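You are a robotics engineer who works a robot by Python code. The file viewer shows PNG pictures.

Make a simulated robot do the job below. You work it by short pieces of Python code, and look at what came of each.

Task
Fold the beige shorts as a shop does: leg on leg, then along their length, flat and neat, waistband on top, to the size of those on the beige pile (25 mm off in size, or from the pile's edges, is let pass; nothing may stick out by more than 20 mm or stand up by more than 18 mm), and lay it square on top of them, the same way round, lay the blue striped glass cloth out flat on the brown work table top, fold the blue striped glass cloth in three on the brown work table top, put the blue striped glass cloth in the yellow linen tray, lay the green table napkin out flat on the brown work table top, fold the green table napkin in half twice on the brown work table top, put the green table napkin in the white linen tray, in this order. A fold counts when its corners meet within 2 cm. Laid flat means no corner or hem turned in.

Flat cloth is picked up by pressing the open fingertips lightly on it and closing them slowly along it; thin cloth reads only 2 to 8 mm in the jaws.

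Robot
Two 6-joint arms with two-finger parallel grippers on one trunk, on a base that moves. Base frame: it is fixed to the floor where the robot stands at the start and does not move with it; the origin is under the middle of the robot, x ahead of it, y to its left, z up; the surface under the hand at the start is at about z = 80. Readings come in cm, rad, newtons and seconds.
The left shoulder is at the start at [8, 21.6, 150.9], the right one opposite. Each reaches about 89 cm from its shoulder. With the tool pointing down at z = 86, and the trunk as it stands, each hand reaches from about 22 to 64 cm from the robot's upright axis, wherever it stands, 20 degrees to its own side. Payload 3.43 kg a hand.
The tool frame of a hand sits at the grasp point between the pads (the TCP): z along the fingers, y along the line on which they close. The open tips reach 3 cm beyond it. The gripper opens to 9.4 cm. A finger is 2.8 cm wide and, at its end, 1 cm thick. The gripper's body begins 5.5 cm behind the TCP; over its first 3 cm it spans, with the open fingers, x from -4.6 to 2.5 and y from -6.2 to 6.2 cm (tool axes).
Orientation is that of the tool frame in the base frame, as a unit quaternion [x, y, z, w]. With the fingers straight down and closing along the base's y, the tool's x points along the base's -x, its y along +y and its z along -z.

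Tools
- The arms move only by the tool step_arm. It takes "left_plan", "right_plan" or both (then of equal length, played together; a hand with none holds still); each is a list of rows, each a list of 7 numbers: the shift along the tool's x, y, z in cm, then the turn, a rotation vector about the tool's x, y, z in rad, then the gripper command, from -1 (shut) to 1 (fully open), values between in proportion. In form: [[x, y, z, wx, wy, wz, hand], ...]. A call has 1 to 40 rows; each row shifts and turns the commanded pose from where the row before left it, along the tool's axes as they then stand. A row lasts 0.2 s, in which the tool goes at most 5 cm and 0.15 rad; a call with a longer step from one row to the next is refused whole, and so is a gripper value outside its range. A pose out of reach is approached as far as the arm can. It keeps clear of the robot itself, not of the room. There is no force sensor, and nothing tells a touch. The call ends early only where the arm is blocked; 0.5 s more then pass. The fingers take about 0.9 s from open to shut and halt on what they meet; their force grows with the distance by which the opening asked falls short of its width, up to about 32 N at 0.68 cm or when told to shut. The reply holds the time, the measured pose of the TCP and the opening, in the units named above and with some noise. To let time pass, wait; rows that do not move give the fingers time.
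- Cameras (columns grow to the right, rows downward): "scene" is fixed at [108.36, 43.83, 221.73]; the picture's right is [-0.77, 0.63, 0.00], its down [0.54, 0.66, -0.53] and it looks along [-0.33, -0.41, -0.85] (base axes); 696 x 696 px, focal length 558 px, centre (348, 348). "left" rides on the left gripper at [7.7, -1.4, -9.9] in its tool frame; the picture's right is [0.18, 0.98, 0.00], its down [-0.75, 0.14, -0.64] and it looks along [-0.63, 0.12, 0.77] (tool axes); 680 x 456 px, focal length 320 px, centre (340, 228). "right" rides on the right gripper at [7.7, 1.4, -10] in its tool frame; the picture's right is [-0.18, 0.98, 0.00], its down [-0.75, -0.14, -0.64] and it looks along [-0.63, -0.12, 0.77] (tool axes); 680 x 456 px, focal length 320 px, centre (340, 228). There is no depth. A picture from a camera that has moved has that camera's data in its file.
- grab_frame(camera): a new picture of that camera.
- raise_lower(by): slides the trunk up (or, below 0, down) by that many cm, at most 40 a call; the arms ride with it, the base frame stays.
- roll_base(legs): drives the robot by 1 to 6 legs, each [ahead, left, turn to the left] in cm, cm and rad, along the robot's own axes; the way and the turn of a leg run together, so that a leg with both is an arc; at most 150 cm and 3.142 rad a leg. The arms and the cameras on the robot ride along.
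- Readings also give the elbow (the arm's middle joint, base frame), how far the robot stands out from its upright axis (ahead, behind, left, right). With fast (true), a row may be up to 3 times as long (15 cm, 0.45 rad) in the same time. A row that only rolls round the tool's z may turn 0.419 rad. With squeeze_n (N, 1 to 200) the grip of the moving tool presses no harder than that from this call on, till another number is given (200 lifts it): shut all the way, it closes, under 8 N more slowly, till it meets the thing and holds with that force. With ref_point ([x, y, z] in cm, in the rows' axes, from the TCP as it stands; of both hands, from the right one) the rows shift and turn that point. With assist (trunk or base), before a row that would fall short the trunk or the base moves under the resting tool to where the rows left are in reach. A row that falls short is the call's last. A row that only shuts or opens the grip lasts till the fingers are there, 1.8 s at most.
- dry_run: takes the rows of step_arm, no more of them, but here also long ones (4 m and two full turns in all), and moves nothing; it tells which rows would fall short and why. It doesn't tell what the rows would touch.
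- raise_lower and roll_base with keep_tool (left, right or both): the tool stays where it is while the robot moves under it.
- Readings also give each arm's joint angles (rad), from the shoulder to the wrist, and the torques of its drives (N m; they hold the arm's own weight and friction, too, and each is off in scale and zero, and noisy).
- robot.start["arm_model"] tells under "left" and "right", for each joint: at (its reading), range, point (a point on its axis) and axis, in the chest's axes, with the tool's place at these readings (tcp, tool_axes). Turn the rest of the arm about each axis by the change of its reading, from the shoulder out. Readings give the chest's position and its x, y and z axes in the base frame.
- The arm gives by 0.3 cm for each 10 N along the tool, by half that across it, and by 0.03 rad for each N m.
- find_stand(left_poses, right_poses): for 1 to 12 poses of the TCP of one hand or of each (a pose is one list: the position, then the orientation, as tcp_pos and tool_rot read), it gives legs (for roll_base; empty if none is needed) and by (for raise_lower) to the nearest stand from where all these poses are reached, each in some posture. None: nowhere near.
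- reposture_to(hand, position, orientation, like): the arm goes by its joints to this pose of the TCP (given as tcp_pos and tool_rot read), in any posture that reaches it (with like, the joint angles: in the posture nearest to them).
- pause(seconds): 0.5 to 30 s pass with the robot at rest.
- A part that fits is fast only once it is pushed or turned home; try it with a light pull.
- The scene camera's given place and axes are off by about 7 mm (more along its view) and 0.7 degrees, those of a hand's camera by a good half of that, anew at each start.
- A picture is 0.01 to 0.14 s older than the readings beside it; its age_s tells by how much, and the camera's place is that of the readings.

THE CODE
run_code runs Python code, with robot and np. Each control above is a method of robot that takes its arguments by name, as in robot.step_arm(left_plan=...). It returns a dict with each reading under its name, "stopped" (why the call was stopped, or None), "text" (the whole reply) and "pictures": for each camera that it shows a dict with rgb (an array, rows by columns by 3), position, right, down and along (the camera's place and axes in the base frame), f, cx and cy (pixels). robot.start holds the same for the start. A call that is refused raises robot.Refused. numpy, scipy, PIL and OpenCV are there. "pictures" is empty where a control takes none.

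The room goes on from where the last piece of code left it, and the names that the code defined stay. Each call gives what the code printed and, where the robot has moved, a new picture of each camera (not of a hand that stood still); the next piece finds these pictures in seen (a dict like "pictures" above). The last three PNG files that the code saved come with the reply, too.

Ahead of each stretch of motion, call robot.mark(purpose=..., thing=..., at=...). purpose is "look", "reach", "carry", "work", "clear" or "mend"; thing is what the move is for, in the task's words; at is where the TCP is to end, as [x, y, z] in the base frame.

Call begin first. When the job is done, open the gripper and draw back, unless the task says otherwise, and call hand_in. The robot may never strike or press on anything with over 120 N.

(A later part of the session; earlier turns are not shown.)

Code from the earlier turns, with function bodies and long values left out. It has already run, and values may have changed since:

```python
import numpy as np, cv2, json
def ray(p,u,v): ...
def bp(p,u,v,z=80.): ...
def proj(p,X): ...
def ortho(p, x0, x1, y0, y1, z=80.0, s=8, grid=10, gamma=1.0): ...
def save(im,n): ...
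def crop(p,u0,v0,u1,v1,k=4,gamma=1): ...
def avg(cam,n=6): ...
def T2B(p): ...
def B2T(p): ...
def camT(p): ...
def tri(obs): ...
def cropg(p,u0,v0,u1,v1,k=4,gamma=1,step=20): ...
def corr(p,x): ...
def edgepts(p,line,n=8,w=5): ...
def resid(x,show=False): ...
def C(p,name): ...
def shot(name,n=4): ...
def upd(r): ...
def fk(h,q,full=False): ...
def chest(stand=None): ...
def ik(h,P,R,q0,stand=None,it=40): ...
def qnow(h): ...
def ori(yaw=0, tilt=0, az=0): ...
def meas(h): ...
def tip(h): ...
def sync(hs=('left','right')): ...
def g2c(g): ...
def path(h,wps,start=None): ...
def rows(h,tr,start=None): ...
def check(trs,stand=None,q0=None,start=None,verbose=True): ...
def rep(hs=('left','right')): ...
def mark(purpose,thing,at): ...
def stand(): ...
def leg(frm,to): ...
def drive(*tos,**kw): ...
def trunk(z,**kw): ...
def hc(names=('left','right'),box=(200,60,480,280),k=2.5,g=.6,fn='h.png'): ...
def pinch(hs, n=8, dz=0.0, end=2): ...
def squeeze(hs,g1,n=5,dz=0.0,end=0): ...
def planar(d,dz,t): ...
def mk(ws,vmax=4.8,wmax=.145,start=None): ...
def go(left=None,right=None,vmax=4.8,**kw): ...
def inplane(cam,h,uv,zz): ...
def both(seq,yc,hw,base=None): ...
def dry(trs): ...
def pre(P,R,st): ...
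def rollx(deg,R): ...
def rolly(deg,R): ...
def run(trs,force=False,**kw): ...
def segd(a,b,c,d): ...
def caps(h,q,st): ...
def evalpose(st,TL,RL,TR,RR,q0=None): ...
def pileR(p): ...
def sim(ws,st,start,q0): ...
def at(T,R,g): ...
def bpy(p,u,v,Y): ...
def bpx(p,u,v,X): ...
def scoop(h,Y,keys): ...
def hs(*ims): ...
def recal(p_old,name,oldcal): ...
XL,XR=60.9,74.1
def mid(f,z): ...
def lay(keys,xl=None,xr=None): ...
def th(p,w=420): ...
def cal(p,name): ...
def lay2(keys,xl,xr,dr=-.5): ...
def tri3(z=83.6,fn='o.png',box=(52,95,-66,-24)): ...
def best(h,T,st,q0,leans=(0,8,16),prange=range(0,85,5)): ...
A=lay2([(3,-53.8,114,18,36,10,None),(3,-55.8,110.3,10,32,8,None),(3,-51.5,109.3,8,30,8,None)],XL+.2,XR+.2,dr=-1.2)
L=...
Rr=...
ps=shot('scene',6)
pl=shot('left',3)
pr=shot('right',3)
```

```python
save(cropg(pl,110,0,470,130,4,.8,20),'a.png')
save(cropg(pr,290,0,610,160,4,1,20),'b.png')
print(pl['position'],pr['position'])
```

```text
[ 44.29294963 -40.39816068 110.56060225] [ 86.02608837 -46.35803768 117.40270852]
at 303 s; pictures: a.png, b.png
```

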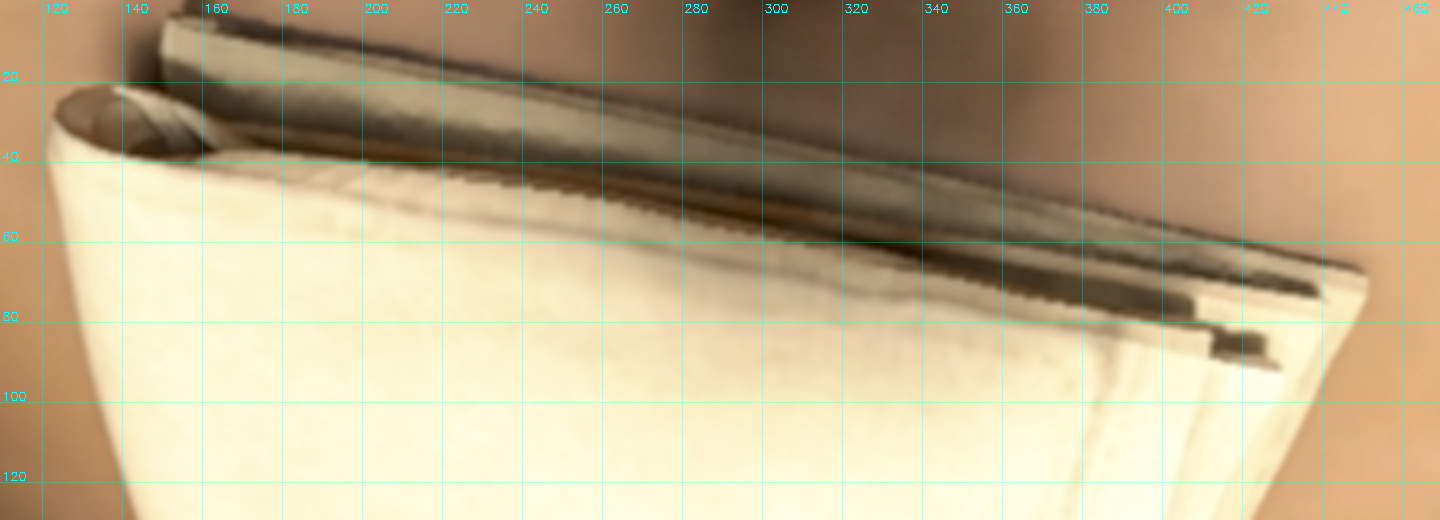

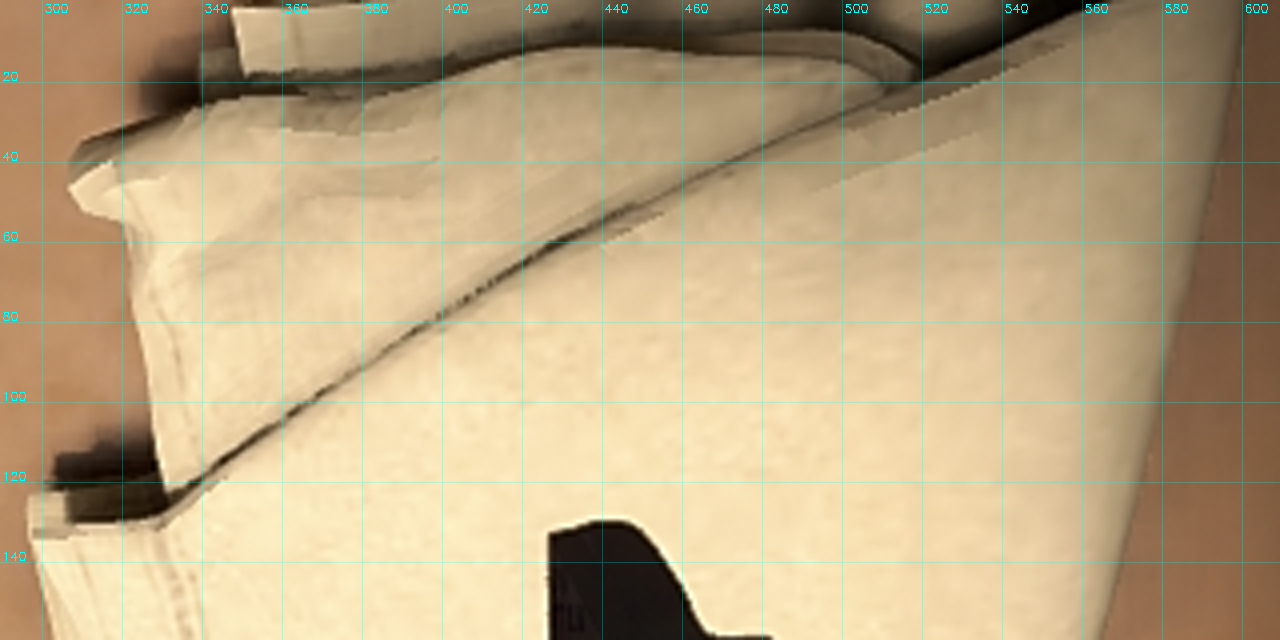

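```python
print('fold near corner',tri([(pl,124,32),(ps,276,242)]), tri([(pl,132,37),(ps,276,242)]))
print('band top near corner',tri([(pl,412,83),(ps,302,294)]))
print('band seam near',tri([(pl,388,82),(ps,299,290)]))
print('band low near corner',tri([(pl,429,91),(ps,302,300)]))
print('pile near corner',tri([(pl,450,70),(ps,306,307)]))
print('band outer',tri([(pr,299,134),(ps,246.5,320.5),(pl,375,221)]))
print('pile outer band',tri([(pr,297,123),(ps,247,328)]))
print('hem spike',tri([(pr,307,46),(ps,216,324),(pl,338,241)]))
print('seam outer',tri([(pr,330,131),(ps,240.5,309.5)]))
# silhouettes of the fold: intersect the three tangent rays in the Y-z plane
for X in(60,66,72,78,84):
    out=[]
    for name,p,pts in(('L',pl,[(122,38),(127,70),(136,110),(150,155),(172,212)]),('R',pr,[(599,3),(592,40),(580,90),(566,155),(546,232)]),('S',ps,[(274,241),(250,247.3),(222,256.5),(205,262),(191,267.5)])):
        for z in(84,86):
            P=np.array([bp(p,u,v,z) for u,v in pts]);o=np.argsort(P[:,0]);out.append('%s%d %.1f'%(name,z,np.interp(X,P[o,0],P[o,1])))
    print(X,out)
```

```text
fold near corner (array([ 57.67, -55.26,  85.89]), array([0.09, 0.09])) (array([ 57.77, -54.69,  86.33]), array([0.23, 0.23]))
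band top near corner (array([ 58.04, -33.08,  84.55]), array([0.25, 0.25]))
band seam near (array([ 58.31, -35.02,  84.48]), array([0.16, 0.16]))
band low near corner (array([ 58.77, -31.27,  84.05]), array([0.33, 0.33]))
pile near corner (array([ 57.92, -29.63,  81.91]), array([0.63, 0.63]))
band outer (array([ 77.01, -31.04,  84.58]), array([0.07, 0.08, 0.1 ]))
pile outer band (array([ 77.62, -30.1 ,  82.29]), array([0.02, 0.02]))
hem spike (array([ 85.26, -34.19,  83.49]), array([0.67, 0.39, 0.59]))
seam outer (array([ 77.32, -35.05,  85.4 ]), array([0.06, 0.06]))
60 ['L84 -56.8', 'L86 -55.8', 'R84 -57.2', 'R86 -56.5', 'S84 -58.0', 'S86 -56.1']
66 ['L84 -57.7', 'L86 -56.5', 'R84 -57.2', 'R86 -56.5', 'S84 -58.5', 'S86 -56.6']
72 ['L84 -58.1', 'L86 -56.8', 'R84 -57.4', 'R86 -56.7', 'S84 -58.5', 'S86 -56.7']
78 ['L84 -58.1', 'L86 -56.8', 'R84 -57.4', 'R86 -56.7', 'S84 -58.6', 'S86 -56.7']
84 ['L84 -58.1', 'L86 -56.8', 'R84 -57.4', 'R86 -56.7', 'S84 -58.4', 'S86 -56.5']
at 303 s; pictures: none, as the robot has not moved
```

```python
mark('work','beige shorts',[68,-55,86.7])
RL=rolly(4,pileR(-6)[0]);RR=rolly(3,pileR(0)[1])
L=[(5,[61.5,-53.5,91],RL,0),(3,[62,-55.0,86],RL,0),(3,[62,-55.2,83.7],RL,0),(2,None,None,0),(4,[63,-54,91],RL,0)]
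Rr=[(5,[76.5,-53.5,92],RR,0),(3,[76,-55.2,86],RR,0),(3,[76,-55.4,83.7],RR,0),(2,None,None,0),(4,[77,-54,91],RR,0)]
trs=mk(dict(left=L,right=Rr));check(trs);dry(trs)
```

```text
left n 19 OK err 0.001 marg 0.14@0 elbowz 110 dq 0.17 |q6|min 1.22 q4min 0.44 step 4.2 turn 0.041 [-0.77  0.8   0.79  0.1  -1.52  0.03]
right n 19 OK err 0.001 marg 0.18@3 elbowz 110 dq 0.06 |q6|min 1.56 q4min 1.13 step 3.7 turn 0.053 [ 0.19  0.54  1.26 -0.03 -1.76 -2.61]
every row is in reach
at 303 s; pictures: scene
```

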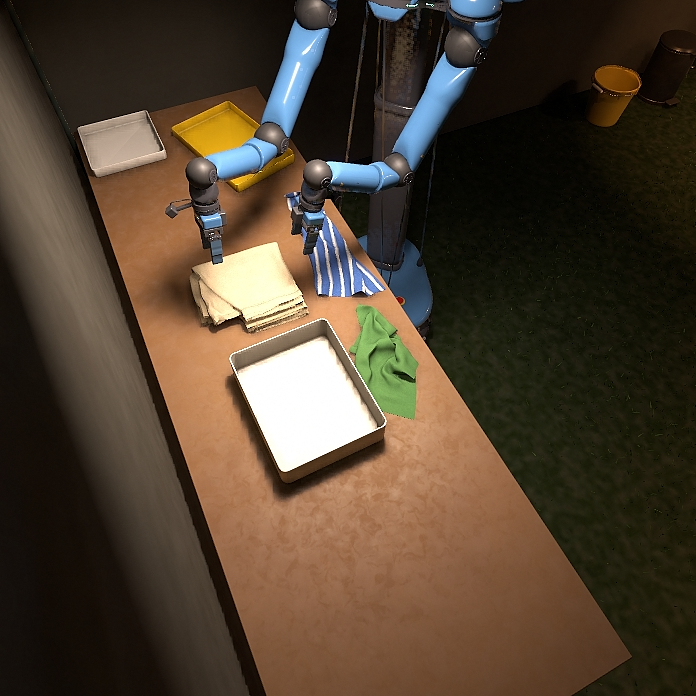

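```python
go(left=L[:4],right=Rr[:4])
go(left=[(4,[62.5,-51,92],RL,0)],right=[(4,[78,-51,93],RR,0)])
ps0,pl0,pr0=ps,pl,pr
ps=shot('scene',6);pl=shot('left',3);pr=shot('right',3)
tri3(84.5)
save(cropg(ps,170,210,330,345,8,1.1,10),'b.png')
```

```text
left n 14 OK err 0.001 marg 0.14@0 elbowz 110 dq 0.17 |q6|min 1.22 q4min 0.44 step 4.2 turn 0.041 [-0.79  0.86  0.44  0.11 -1.22  0.02]
right n 14 OK err 0.001 marg 0.18@3 elbowz 110 dq 0.06 |q6|min 1.56 q4min 1.13 step 3.7 turn 0.053 [ 0.21  0.48  1.13 -0.03 -1.56 -2.62]
  left tip [ 61.86 -55.26  84.19] d [-0.15 -0.06  0.49] drot 0.006 gap 0.0 t 305.6
  right tip [ 76.31 -55.18  84.05] d [0.29 0.21 0.34] drot 0.008 gap 0.0 t 305.6
left n 4 OK err 0.001 marg 0.44@3 elbowz 117 dq 0.18 |q6|min 1.29 q4min 0.53 step 3.2 turn 0.000 [-0.72  0.77  0.86  0.11 -1.57 -0.01]
right n 4 OK err 0.001 marg 0.25@3 elbowz 110 dq 0.07 |q6|min 1.59 q4min 1.14 step 3.6 turn 0.000 [ 0.16  0.62  1.18 -0.03 -1.75 -2.57]
  left tip [ 62.56 -51.13  91.9 ] d [ 0.07 -0.13 -0.1 ] drot 0.005 gap 0.0 t 306.9
  right tip [ 78.14 -50.91  93.09] d [0.12 0.1  0.09] drot 0.006 gap 0.0 t 306.9
at 307 s; pictures: scene, right, left, o.png, b.png
```

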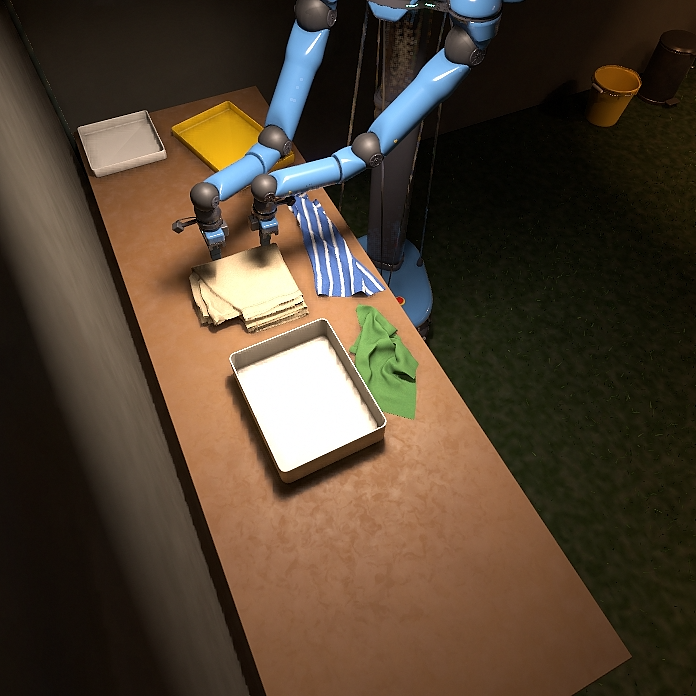

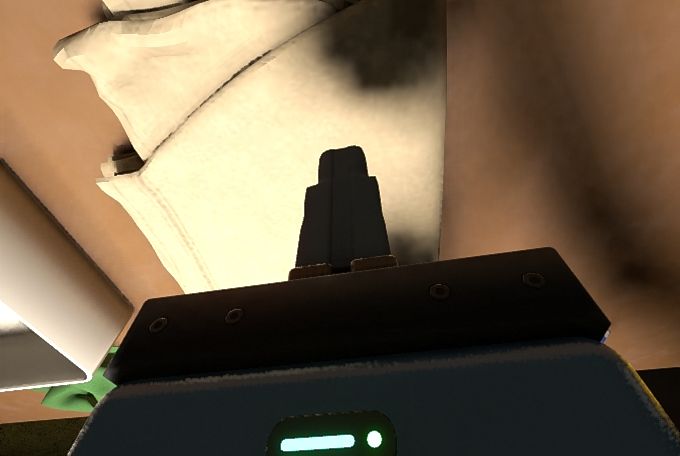

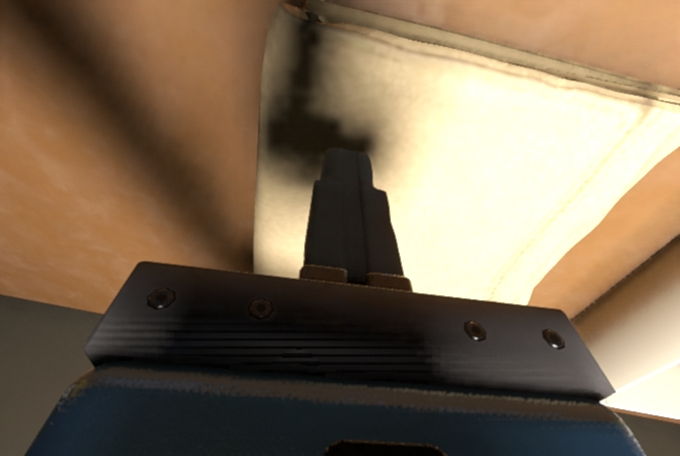

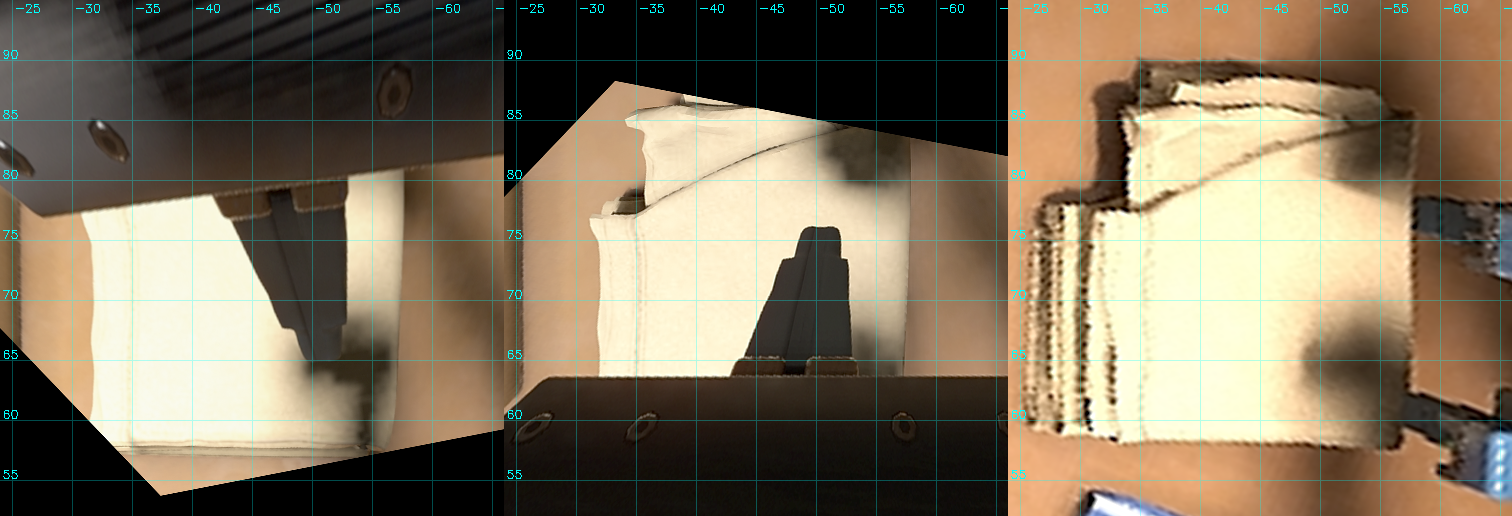

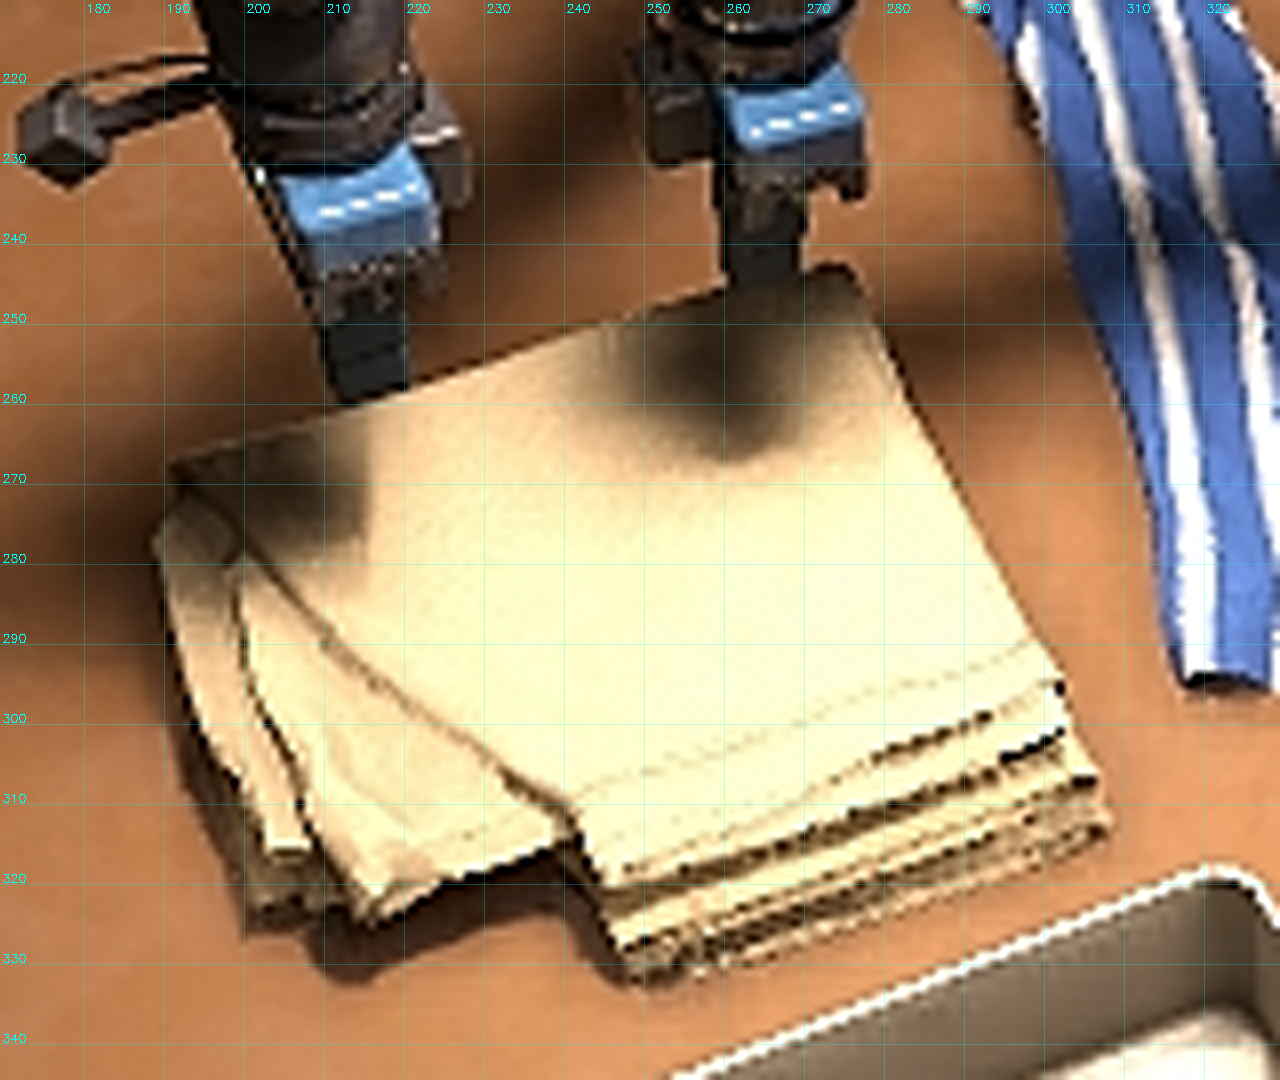

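```python
ps=shot('scene',10)
save(ortho(ps0,26,62,-88,-12,80.6,s=18,grid=5),'o.png')
save(cropg(ps,275,180,400,310,9,.9,10),'b.png')
```

```text
at 307 s; pictures: o.png, b.png
```

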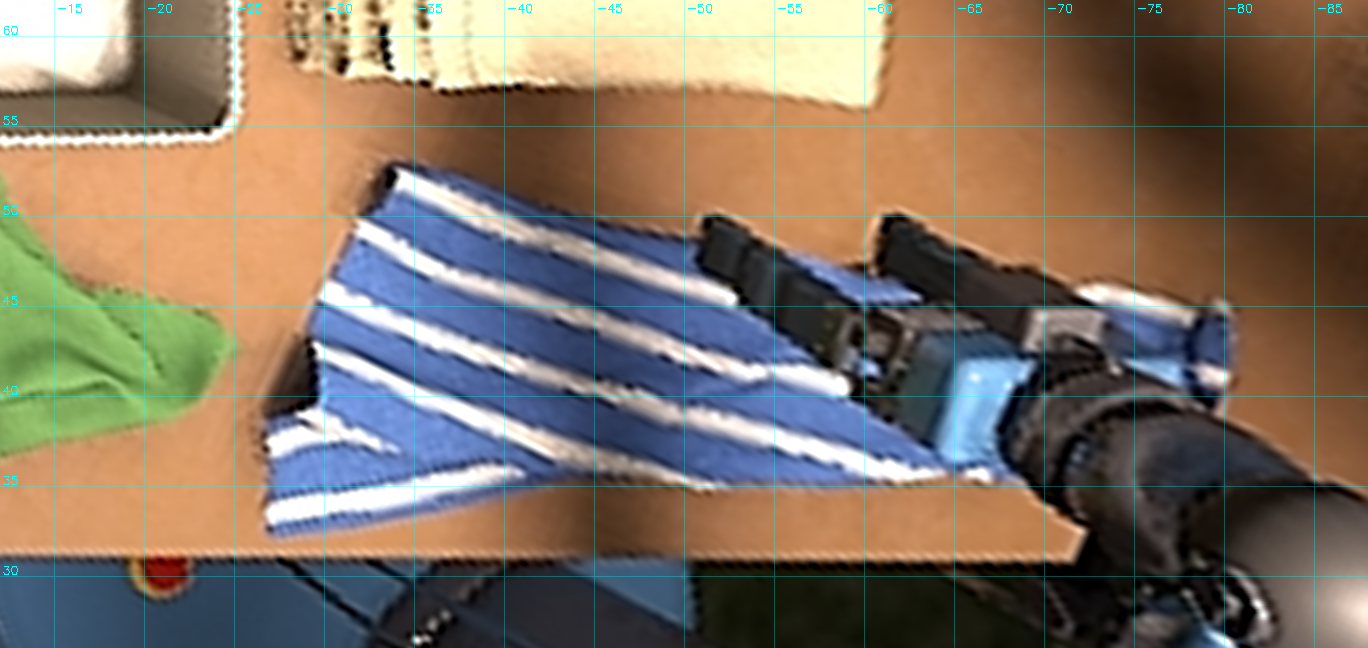

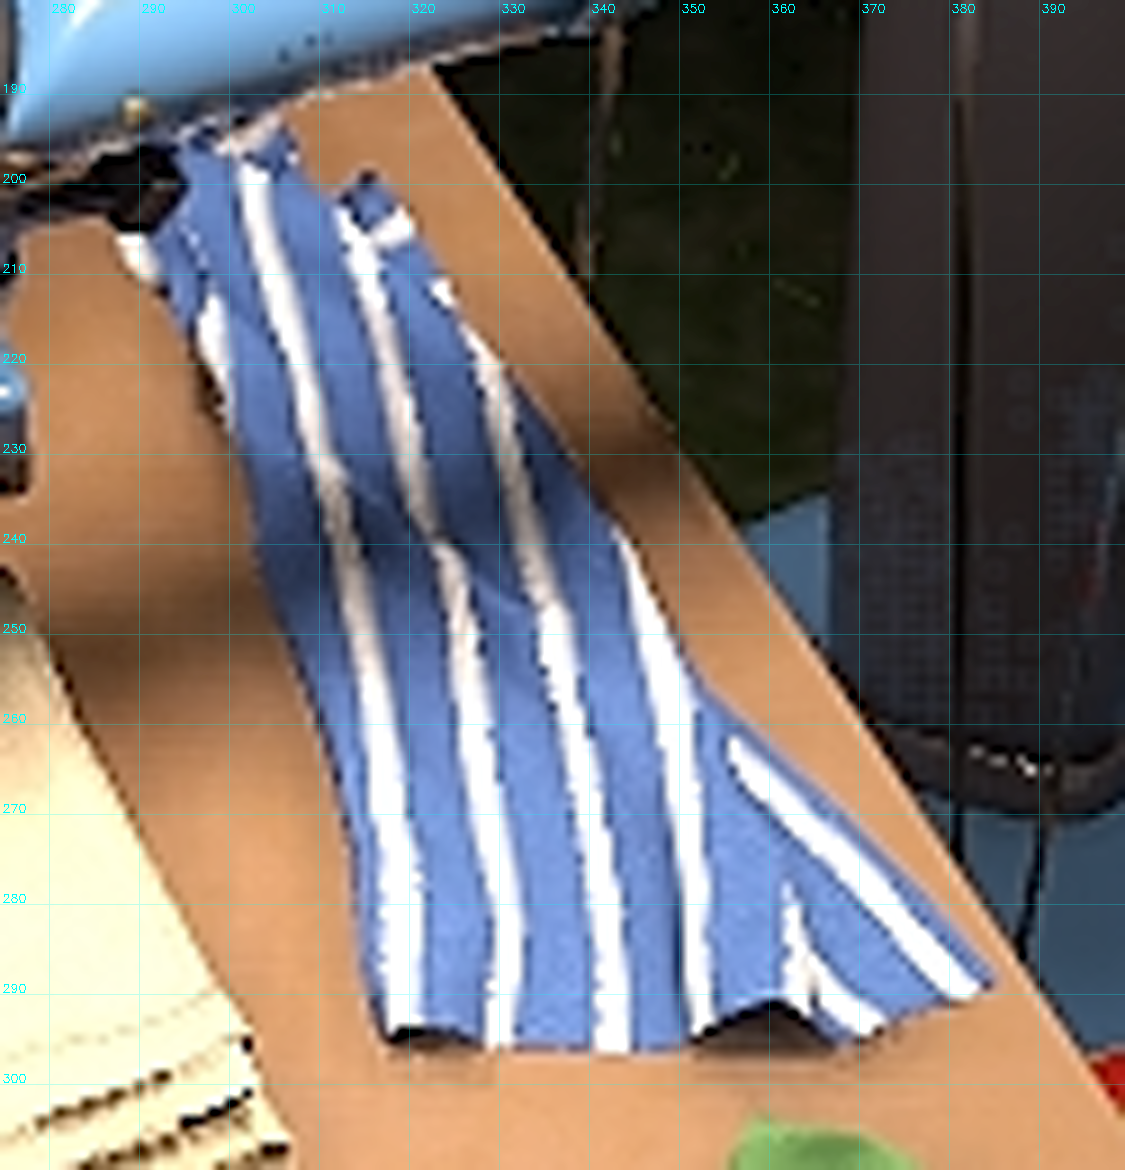

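```python
st=(-2,-49,0,stand()[3])
PL,RL=pre([35.5,-29,99],ori(0,0,0),st);PR,RR=pre([38,-74,108],ori(90,25,0),st)
print(PL,PR)
w=dict(left=[(3,[60.5,-48,98],None,2),(8,PL,RL,5)],right=[(3,[76,-53,100],None,2),(8,PR,RR,5)])
trs=mk(w);check(trs);dry(trs)
```

```text
[ 24.19950707 -30.66105012  99.        ] [ 56.14301457 -62.45511133 108.        ]
left n 16 BAD err 0.000 marg -0.30@15 elbowz 104 dq 0.15 |q6|min 1.62 q4min 0.93 step 4.7 turn 0.077 [-0.05 -0.    2.31  0.   -2.31  0.05]
right n 16 BAD err 0.001 marg -0.24@11 elbowz 104 dq 0.13 |q6|min 1.80 q4min 1.23 step 2.8 turn 0.096 [ 0.15 -0.02  2.63  0.08 -2.18 -1.67]
left hand would fall short: row 8, 9, 10, 11, 12, 13, 14, 15 (row 8: joint 5 at its end (1 is at the shoulder); short by 2.9 cm and 0.052 rad; the last pose is in reach with the trunk moved by 10.0 cm; with assist the robot looks for a place from which the rows are in reach)
right hand would fall short: row 5, 6, 7, 8, 9, 10, 11, 12, 13, 14 (row 5: joint 5 at its end (1 is at the shoulder); short by 1.2 cm and 0.035 rad; the last pose is in reach with the trunk moved by 5.0 cm; with assist the robot looks for a place from which the rows are in reach)
at 307 s; pictures: scene
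```

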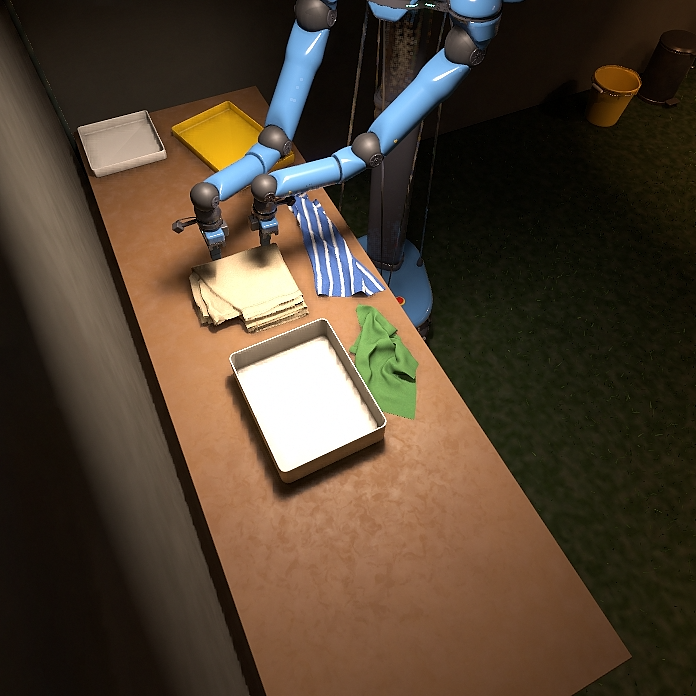

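```python
mark('reach','blue striped glass cloth',[35.5,-29,102])
st=(-7,-49,0,150.8)
trunk(150.8)
PL,RL=pre([35.5,-29,99],ori(0,0,0),st);PR,RR=pre([40,-74,108],ori(90,25,0),st)
w=dict(left=[(10,PL,RL,5)],right=[(10,PR,RR,5)])
go(**w)
drive(st[:3])
rep()
ps=shot('scene',6);pl=shot('left',4);pr=shot('right',3)
save(cv2.resize(pl['rgb'],None,fx=2,fy=2,interpolation=cv2.INTER_CUBIC),'a.png')
save(ortho(pl,28,58,-55,-15,80.4,s=24,grid=5,gamma=.8),'o.png')
```

```text
trunk 150.8 None
left n 14 OK err 0.001 marg 0.07@11 elbowz 115 dq 0.14 |q6|min 1.59 q4min 0.91 step 4.4 turn 0.067 [-0.05 -0.    1.94  0.   -1.94  0.05]
right n 14 OK err 0.000 marg 0.17@6 elbowz 114 dq 0.11 |q6|min 1.74 q4min 1.21 step 2.1 turn 0.083 [ 0.12 -0.07  2.25  0.05 -1.74 -1.67]
  left tip [ 27.8 -27.5  99.1] d [-0.06 -0.19  0.1 ] drot 0.005 gap 5.07 t 312.0
  right tip [ 61.21 -57.69 108.04] d [-0.08  0.09  0.03] drot 0.005 gap 5.04 t 312.0
drive [[-7.8, 26.63, -0.73]] stopped None stand [ -7.  -49.2] 0.1 deg z 150.9 dt 2.6
  left tip [ 35.3  -29.12  99.06] d [0. 0. 0.] drot 0.000 gap 5.07 t 314.6
  right tip [ 40.13 -74.02 108.01] d [0. 0. 0.] drot 0.000 gap 5.04 t 314.6
at 315 s; pictures: scene, right, left, a.png, o.png
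```

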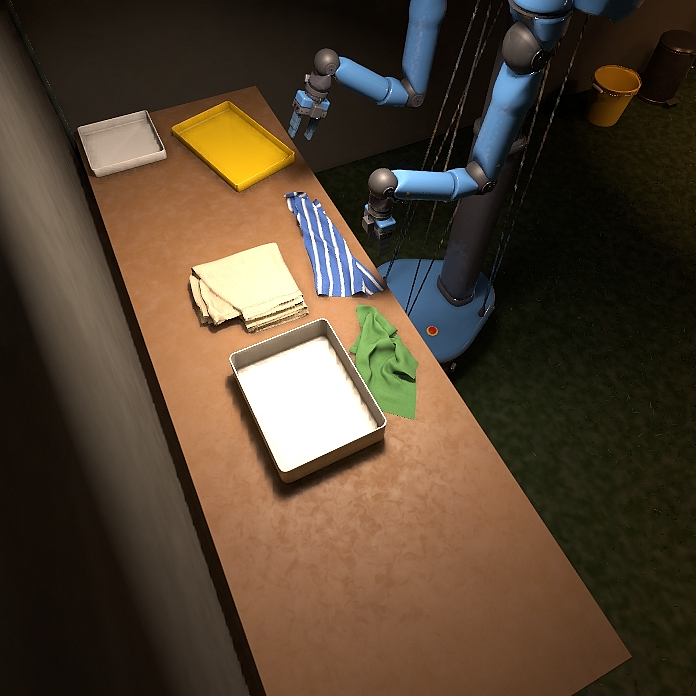

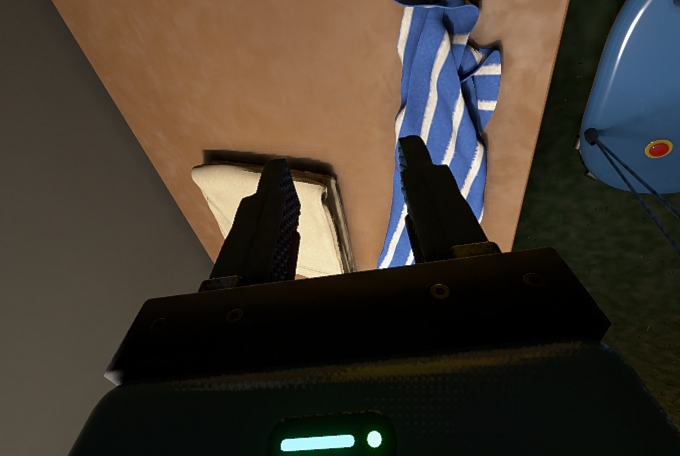

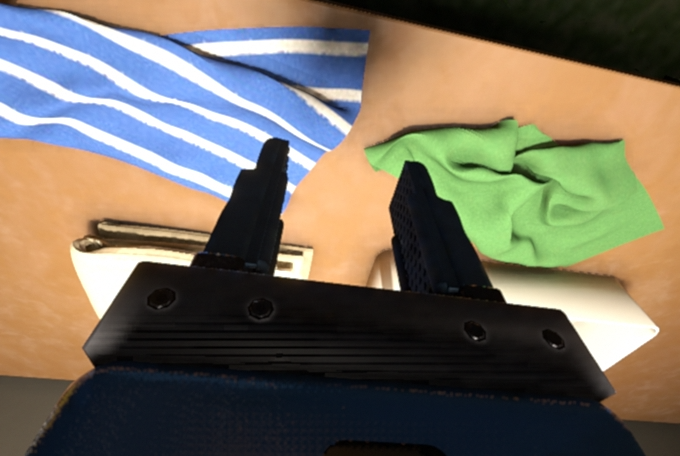

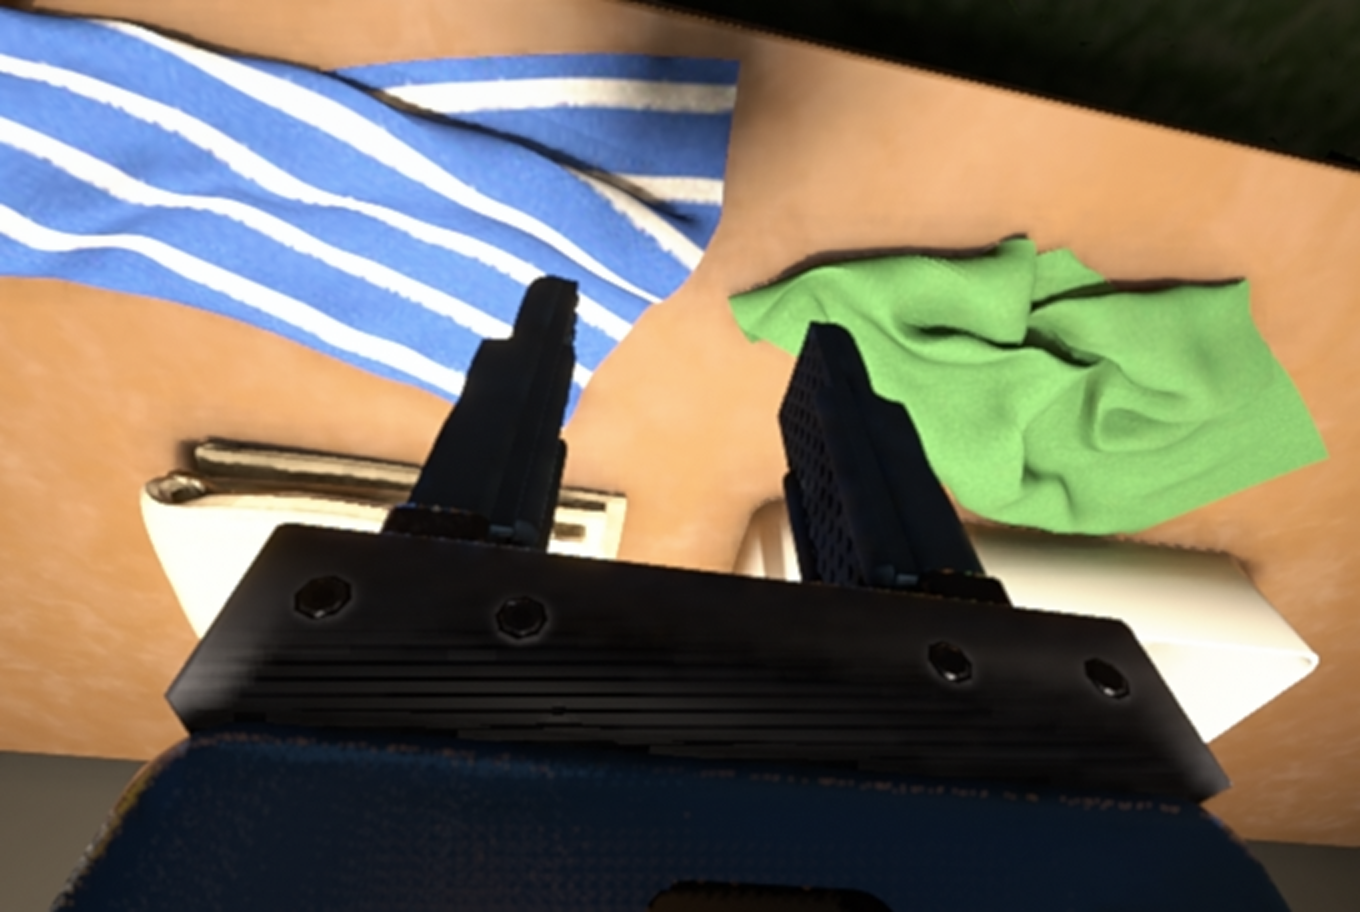

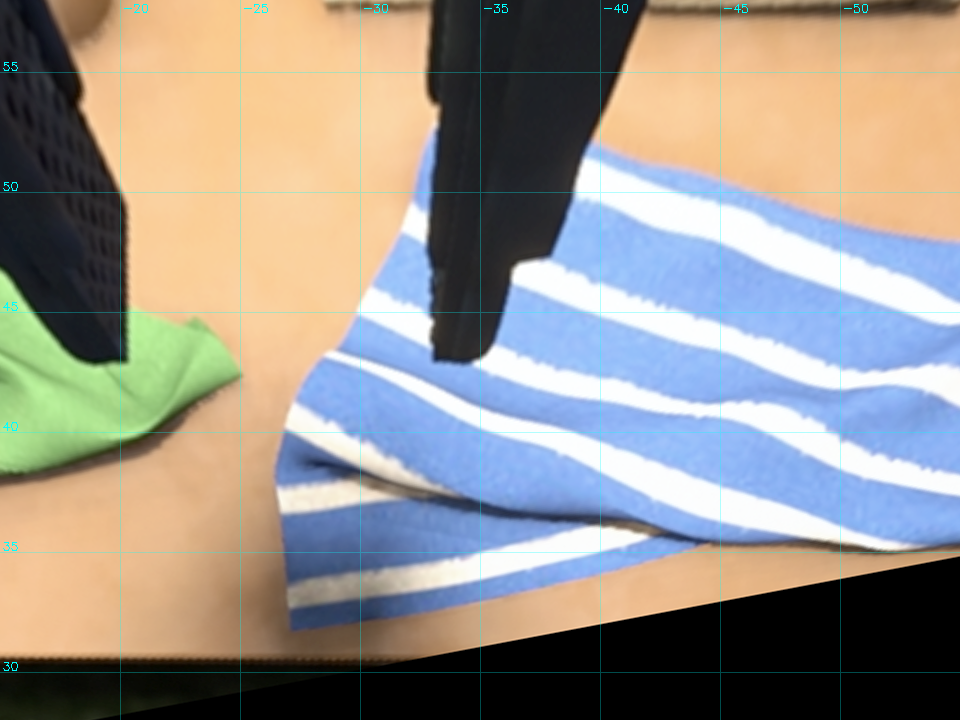

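```python
pr=shot('right',6)
save(cropg(pr,370,0,540,200,6,.8,20),'a.png')
save(hs(ortho(pr,28,55,-86,-54,80.8,s=24,grid=5,gamma=.8),ortho(ps,28,55,-86,-54,80.8,s=24,grid=5,gamma=.8)),'o.png')
```

```text
at 315 s; pictures: a.png, o.png
```

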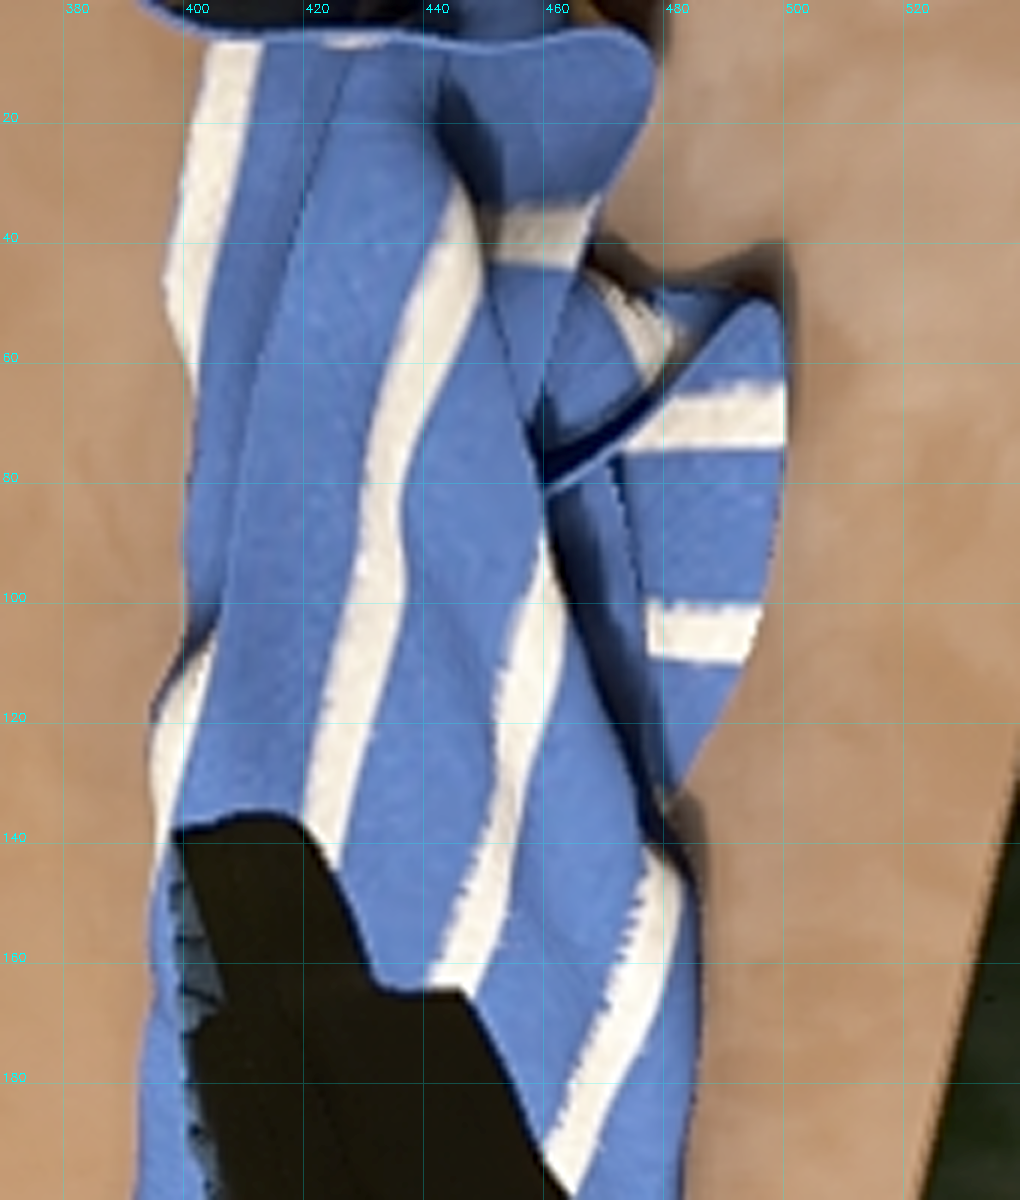

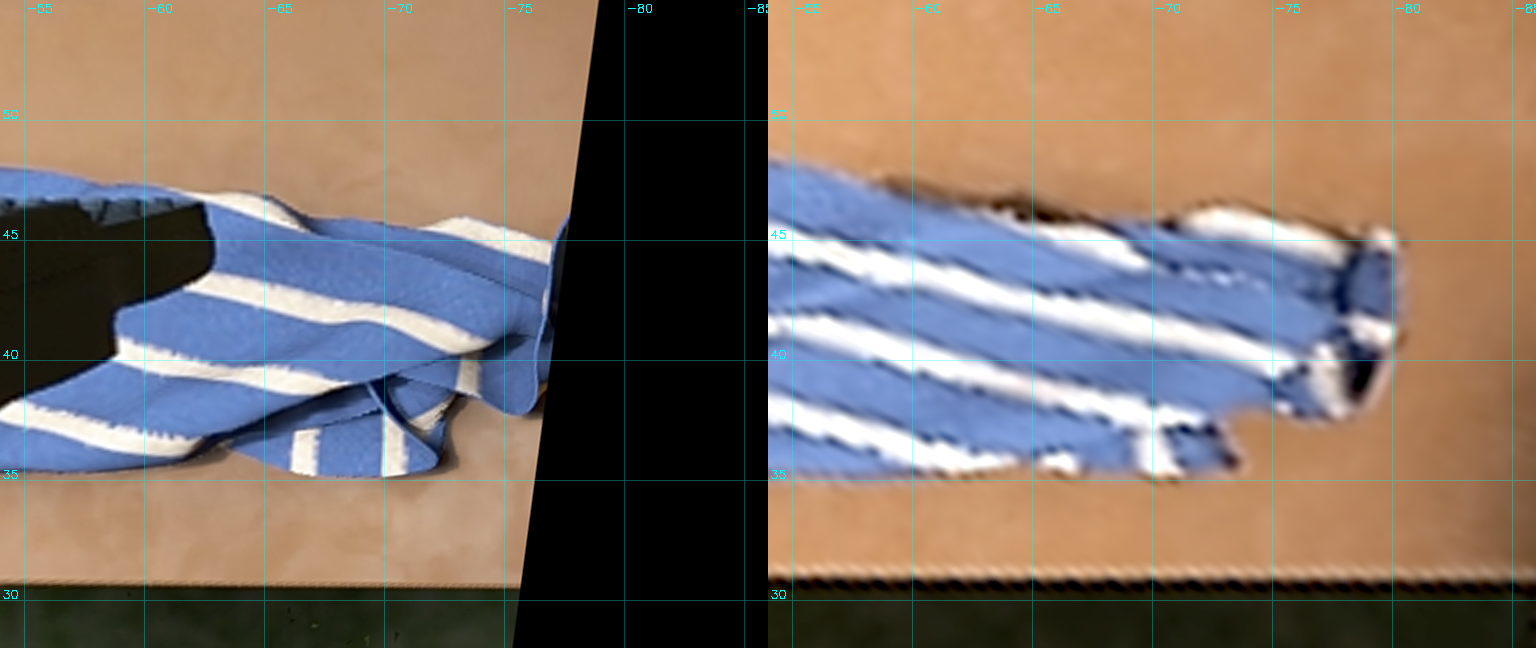

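```python
mark('reach','blue striped glass cloth',[34.3,-30,82.9])
R=ori(0,0,0)
go(left=[(4,[34.3,-30.05,83],R,4.0),(3,[34.3,-30.05,80.6],R,4.0),(2,[34.3,-30.05,79.9],R,4.0)])
a=avg('left',2)
squeeze(['left'],2.2,5)
b=avg('left',2)
save(hs(crop(a,220,60,480,260,3,.7),crop(b,220,60,480,260,3,.7)),'h.png')
```

```text
left n 10 OK err 0.001 marg 0.12@0 elbowz 115 dq 0.14 |q6|min 1.33 q4min 1.33 step 4.5 turn 0.001 [-0.08 -0.    1.33  0.   -1.33  0.07]
  left tip [ 34.2  -29.95  80.18] d [-0.11  0.1   0.28] drot 0.007 gap 4.07 t 316.9
left n 5 OK err 0.000 marg 0.68@0 elbowz 115 dq 0.00 |q6|min 1.33 q4min 1.33 step 0.0 turn 0.000 [-0.08  0.    1.33  0.   -1.33  0.08]
  left tip [ 34.43 -30.05  80.14] d [0.12 0.01 0.24] drot 0.006 gap 2.07 t 318.6
at 319 s; pictures: scene, left, h.png
```

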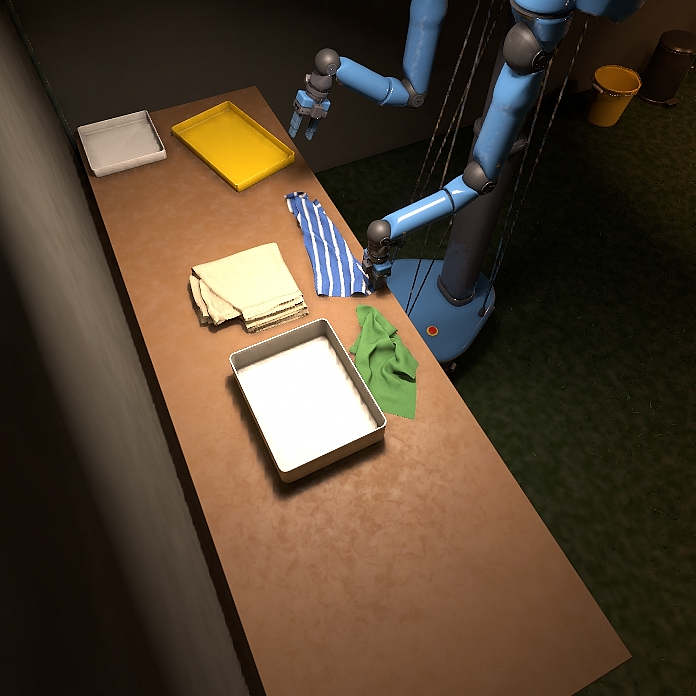

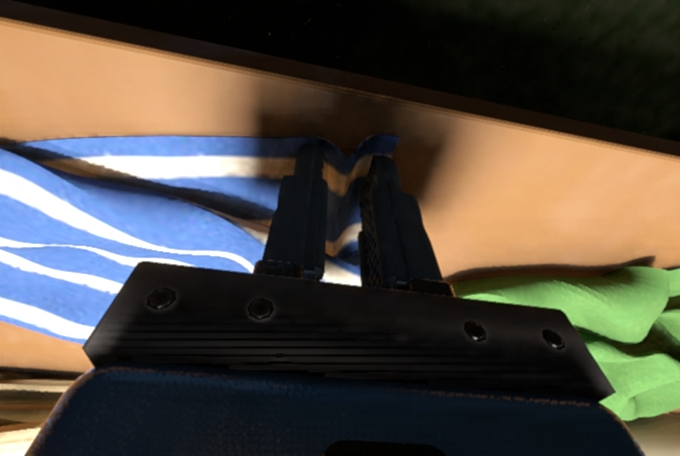

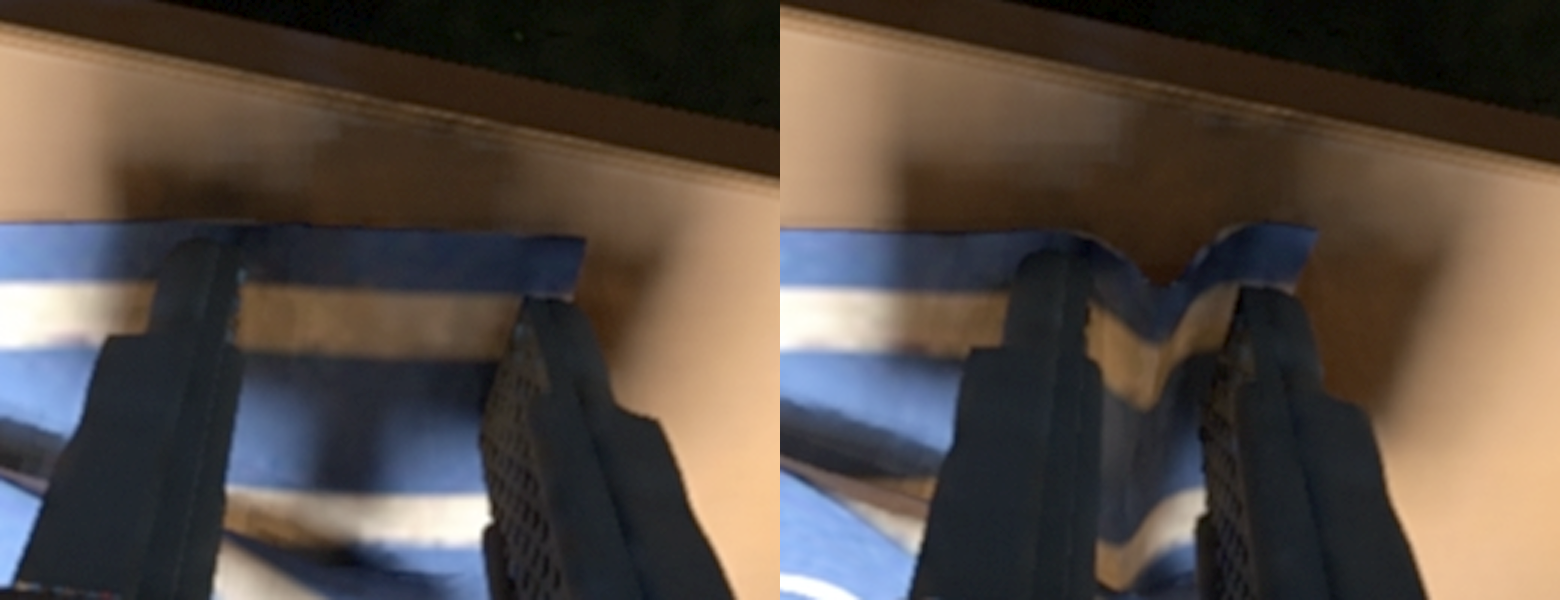

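```python
squeeze(['left'],0.0,5,dz=.15,end=2)
mark('carry','blue striped glass cloth',[42,-48,137])
w=[(3,[35,-31,88],ori(0,3,0),0),(5,[41,-40,108],ori(0,25,-15),0),(4,[44,-46,125],ori(0,48,-25),0),(4,[45,-48,136],ori(0,62,-25),0)]
trs=mk(dict(left=w));check(trs);dry(trs)
```

```text
left n 7 OK err 0.001 marg 0.67@3 elbowz 115 dq 0.00 |q6|min 1.33 q4min 1.33 step 0.0 turn 0.000 [-0.08 -0.    1.34  0.   -1.33  0.08]
  left tip [ 34.42 -30.03  80.16] d [0.12 0.03 0.11] drot 0.005 gap 0.32 t 325.7
left n 19 OK err 0.000 marg 0.05@18 elbowz 114 dq 0.13 |q6|min 1.37 q4min 1.41 step 4.0 turn 0.087 [-0.44  0.33  2.52  0.   -1.76  0.44]
every row is in reach
at 326 s; pictures: scene, left
```

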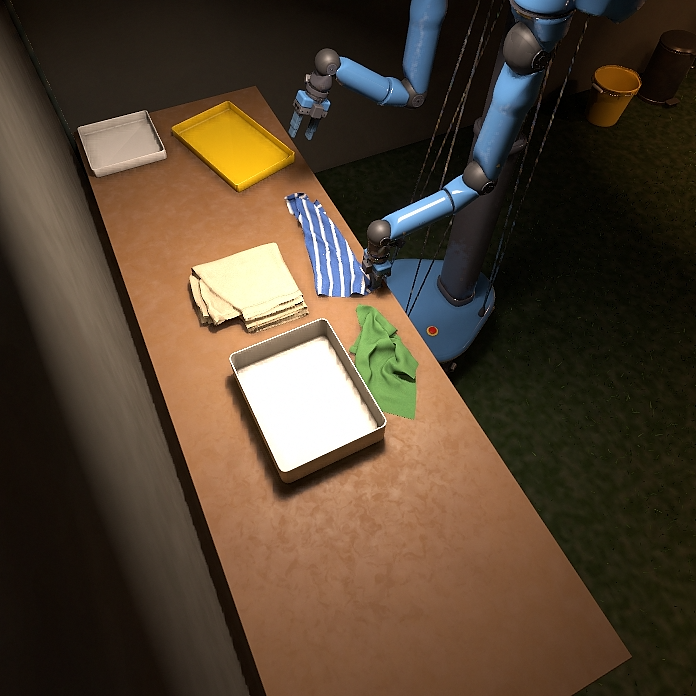

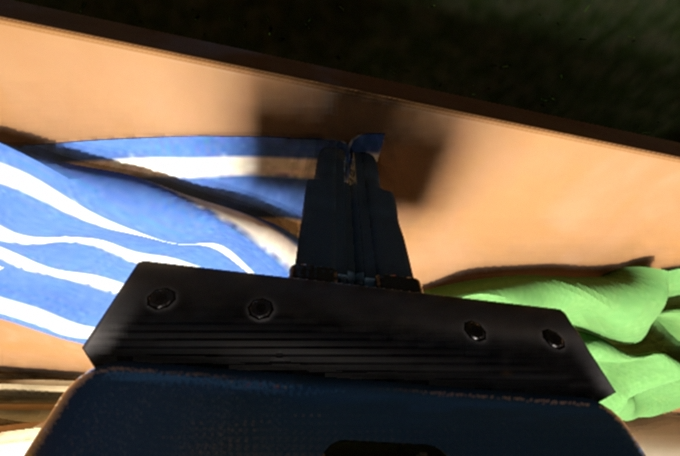

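```python
run(trs)
ps=shot('scene',4);pl=shot('left',2);pr=shot('right',3)
save(cropg(ps,250,60,420,310,5,.7,20),'b.png')
```

```text
left n 19 OK err 0.000 marg 0.05@18 elbowz 114 dq 0.13 |q6|min 1.37 q4min 1.41 step 4.0 turn 0.087 [-0.44  0.33  2.52  0.   -1.76  0.44]
  left tip [ 45.08 -47.83 136.08] d [0.08 0.16 0.08] drot 0.008 gap 0.31 t 330.7
at 332 s; pictures: scene, left, b.png
```

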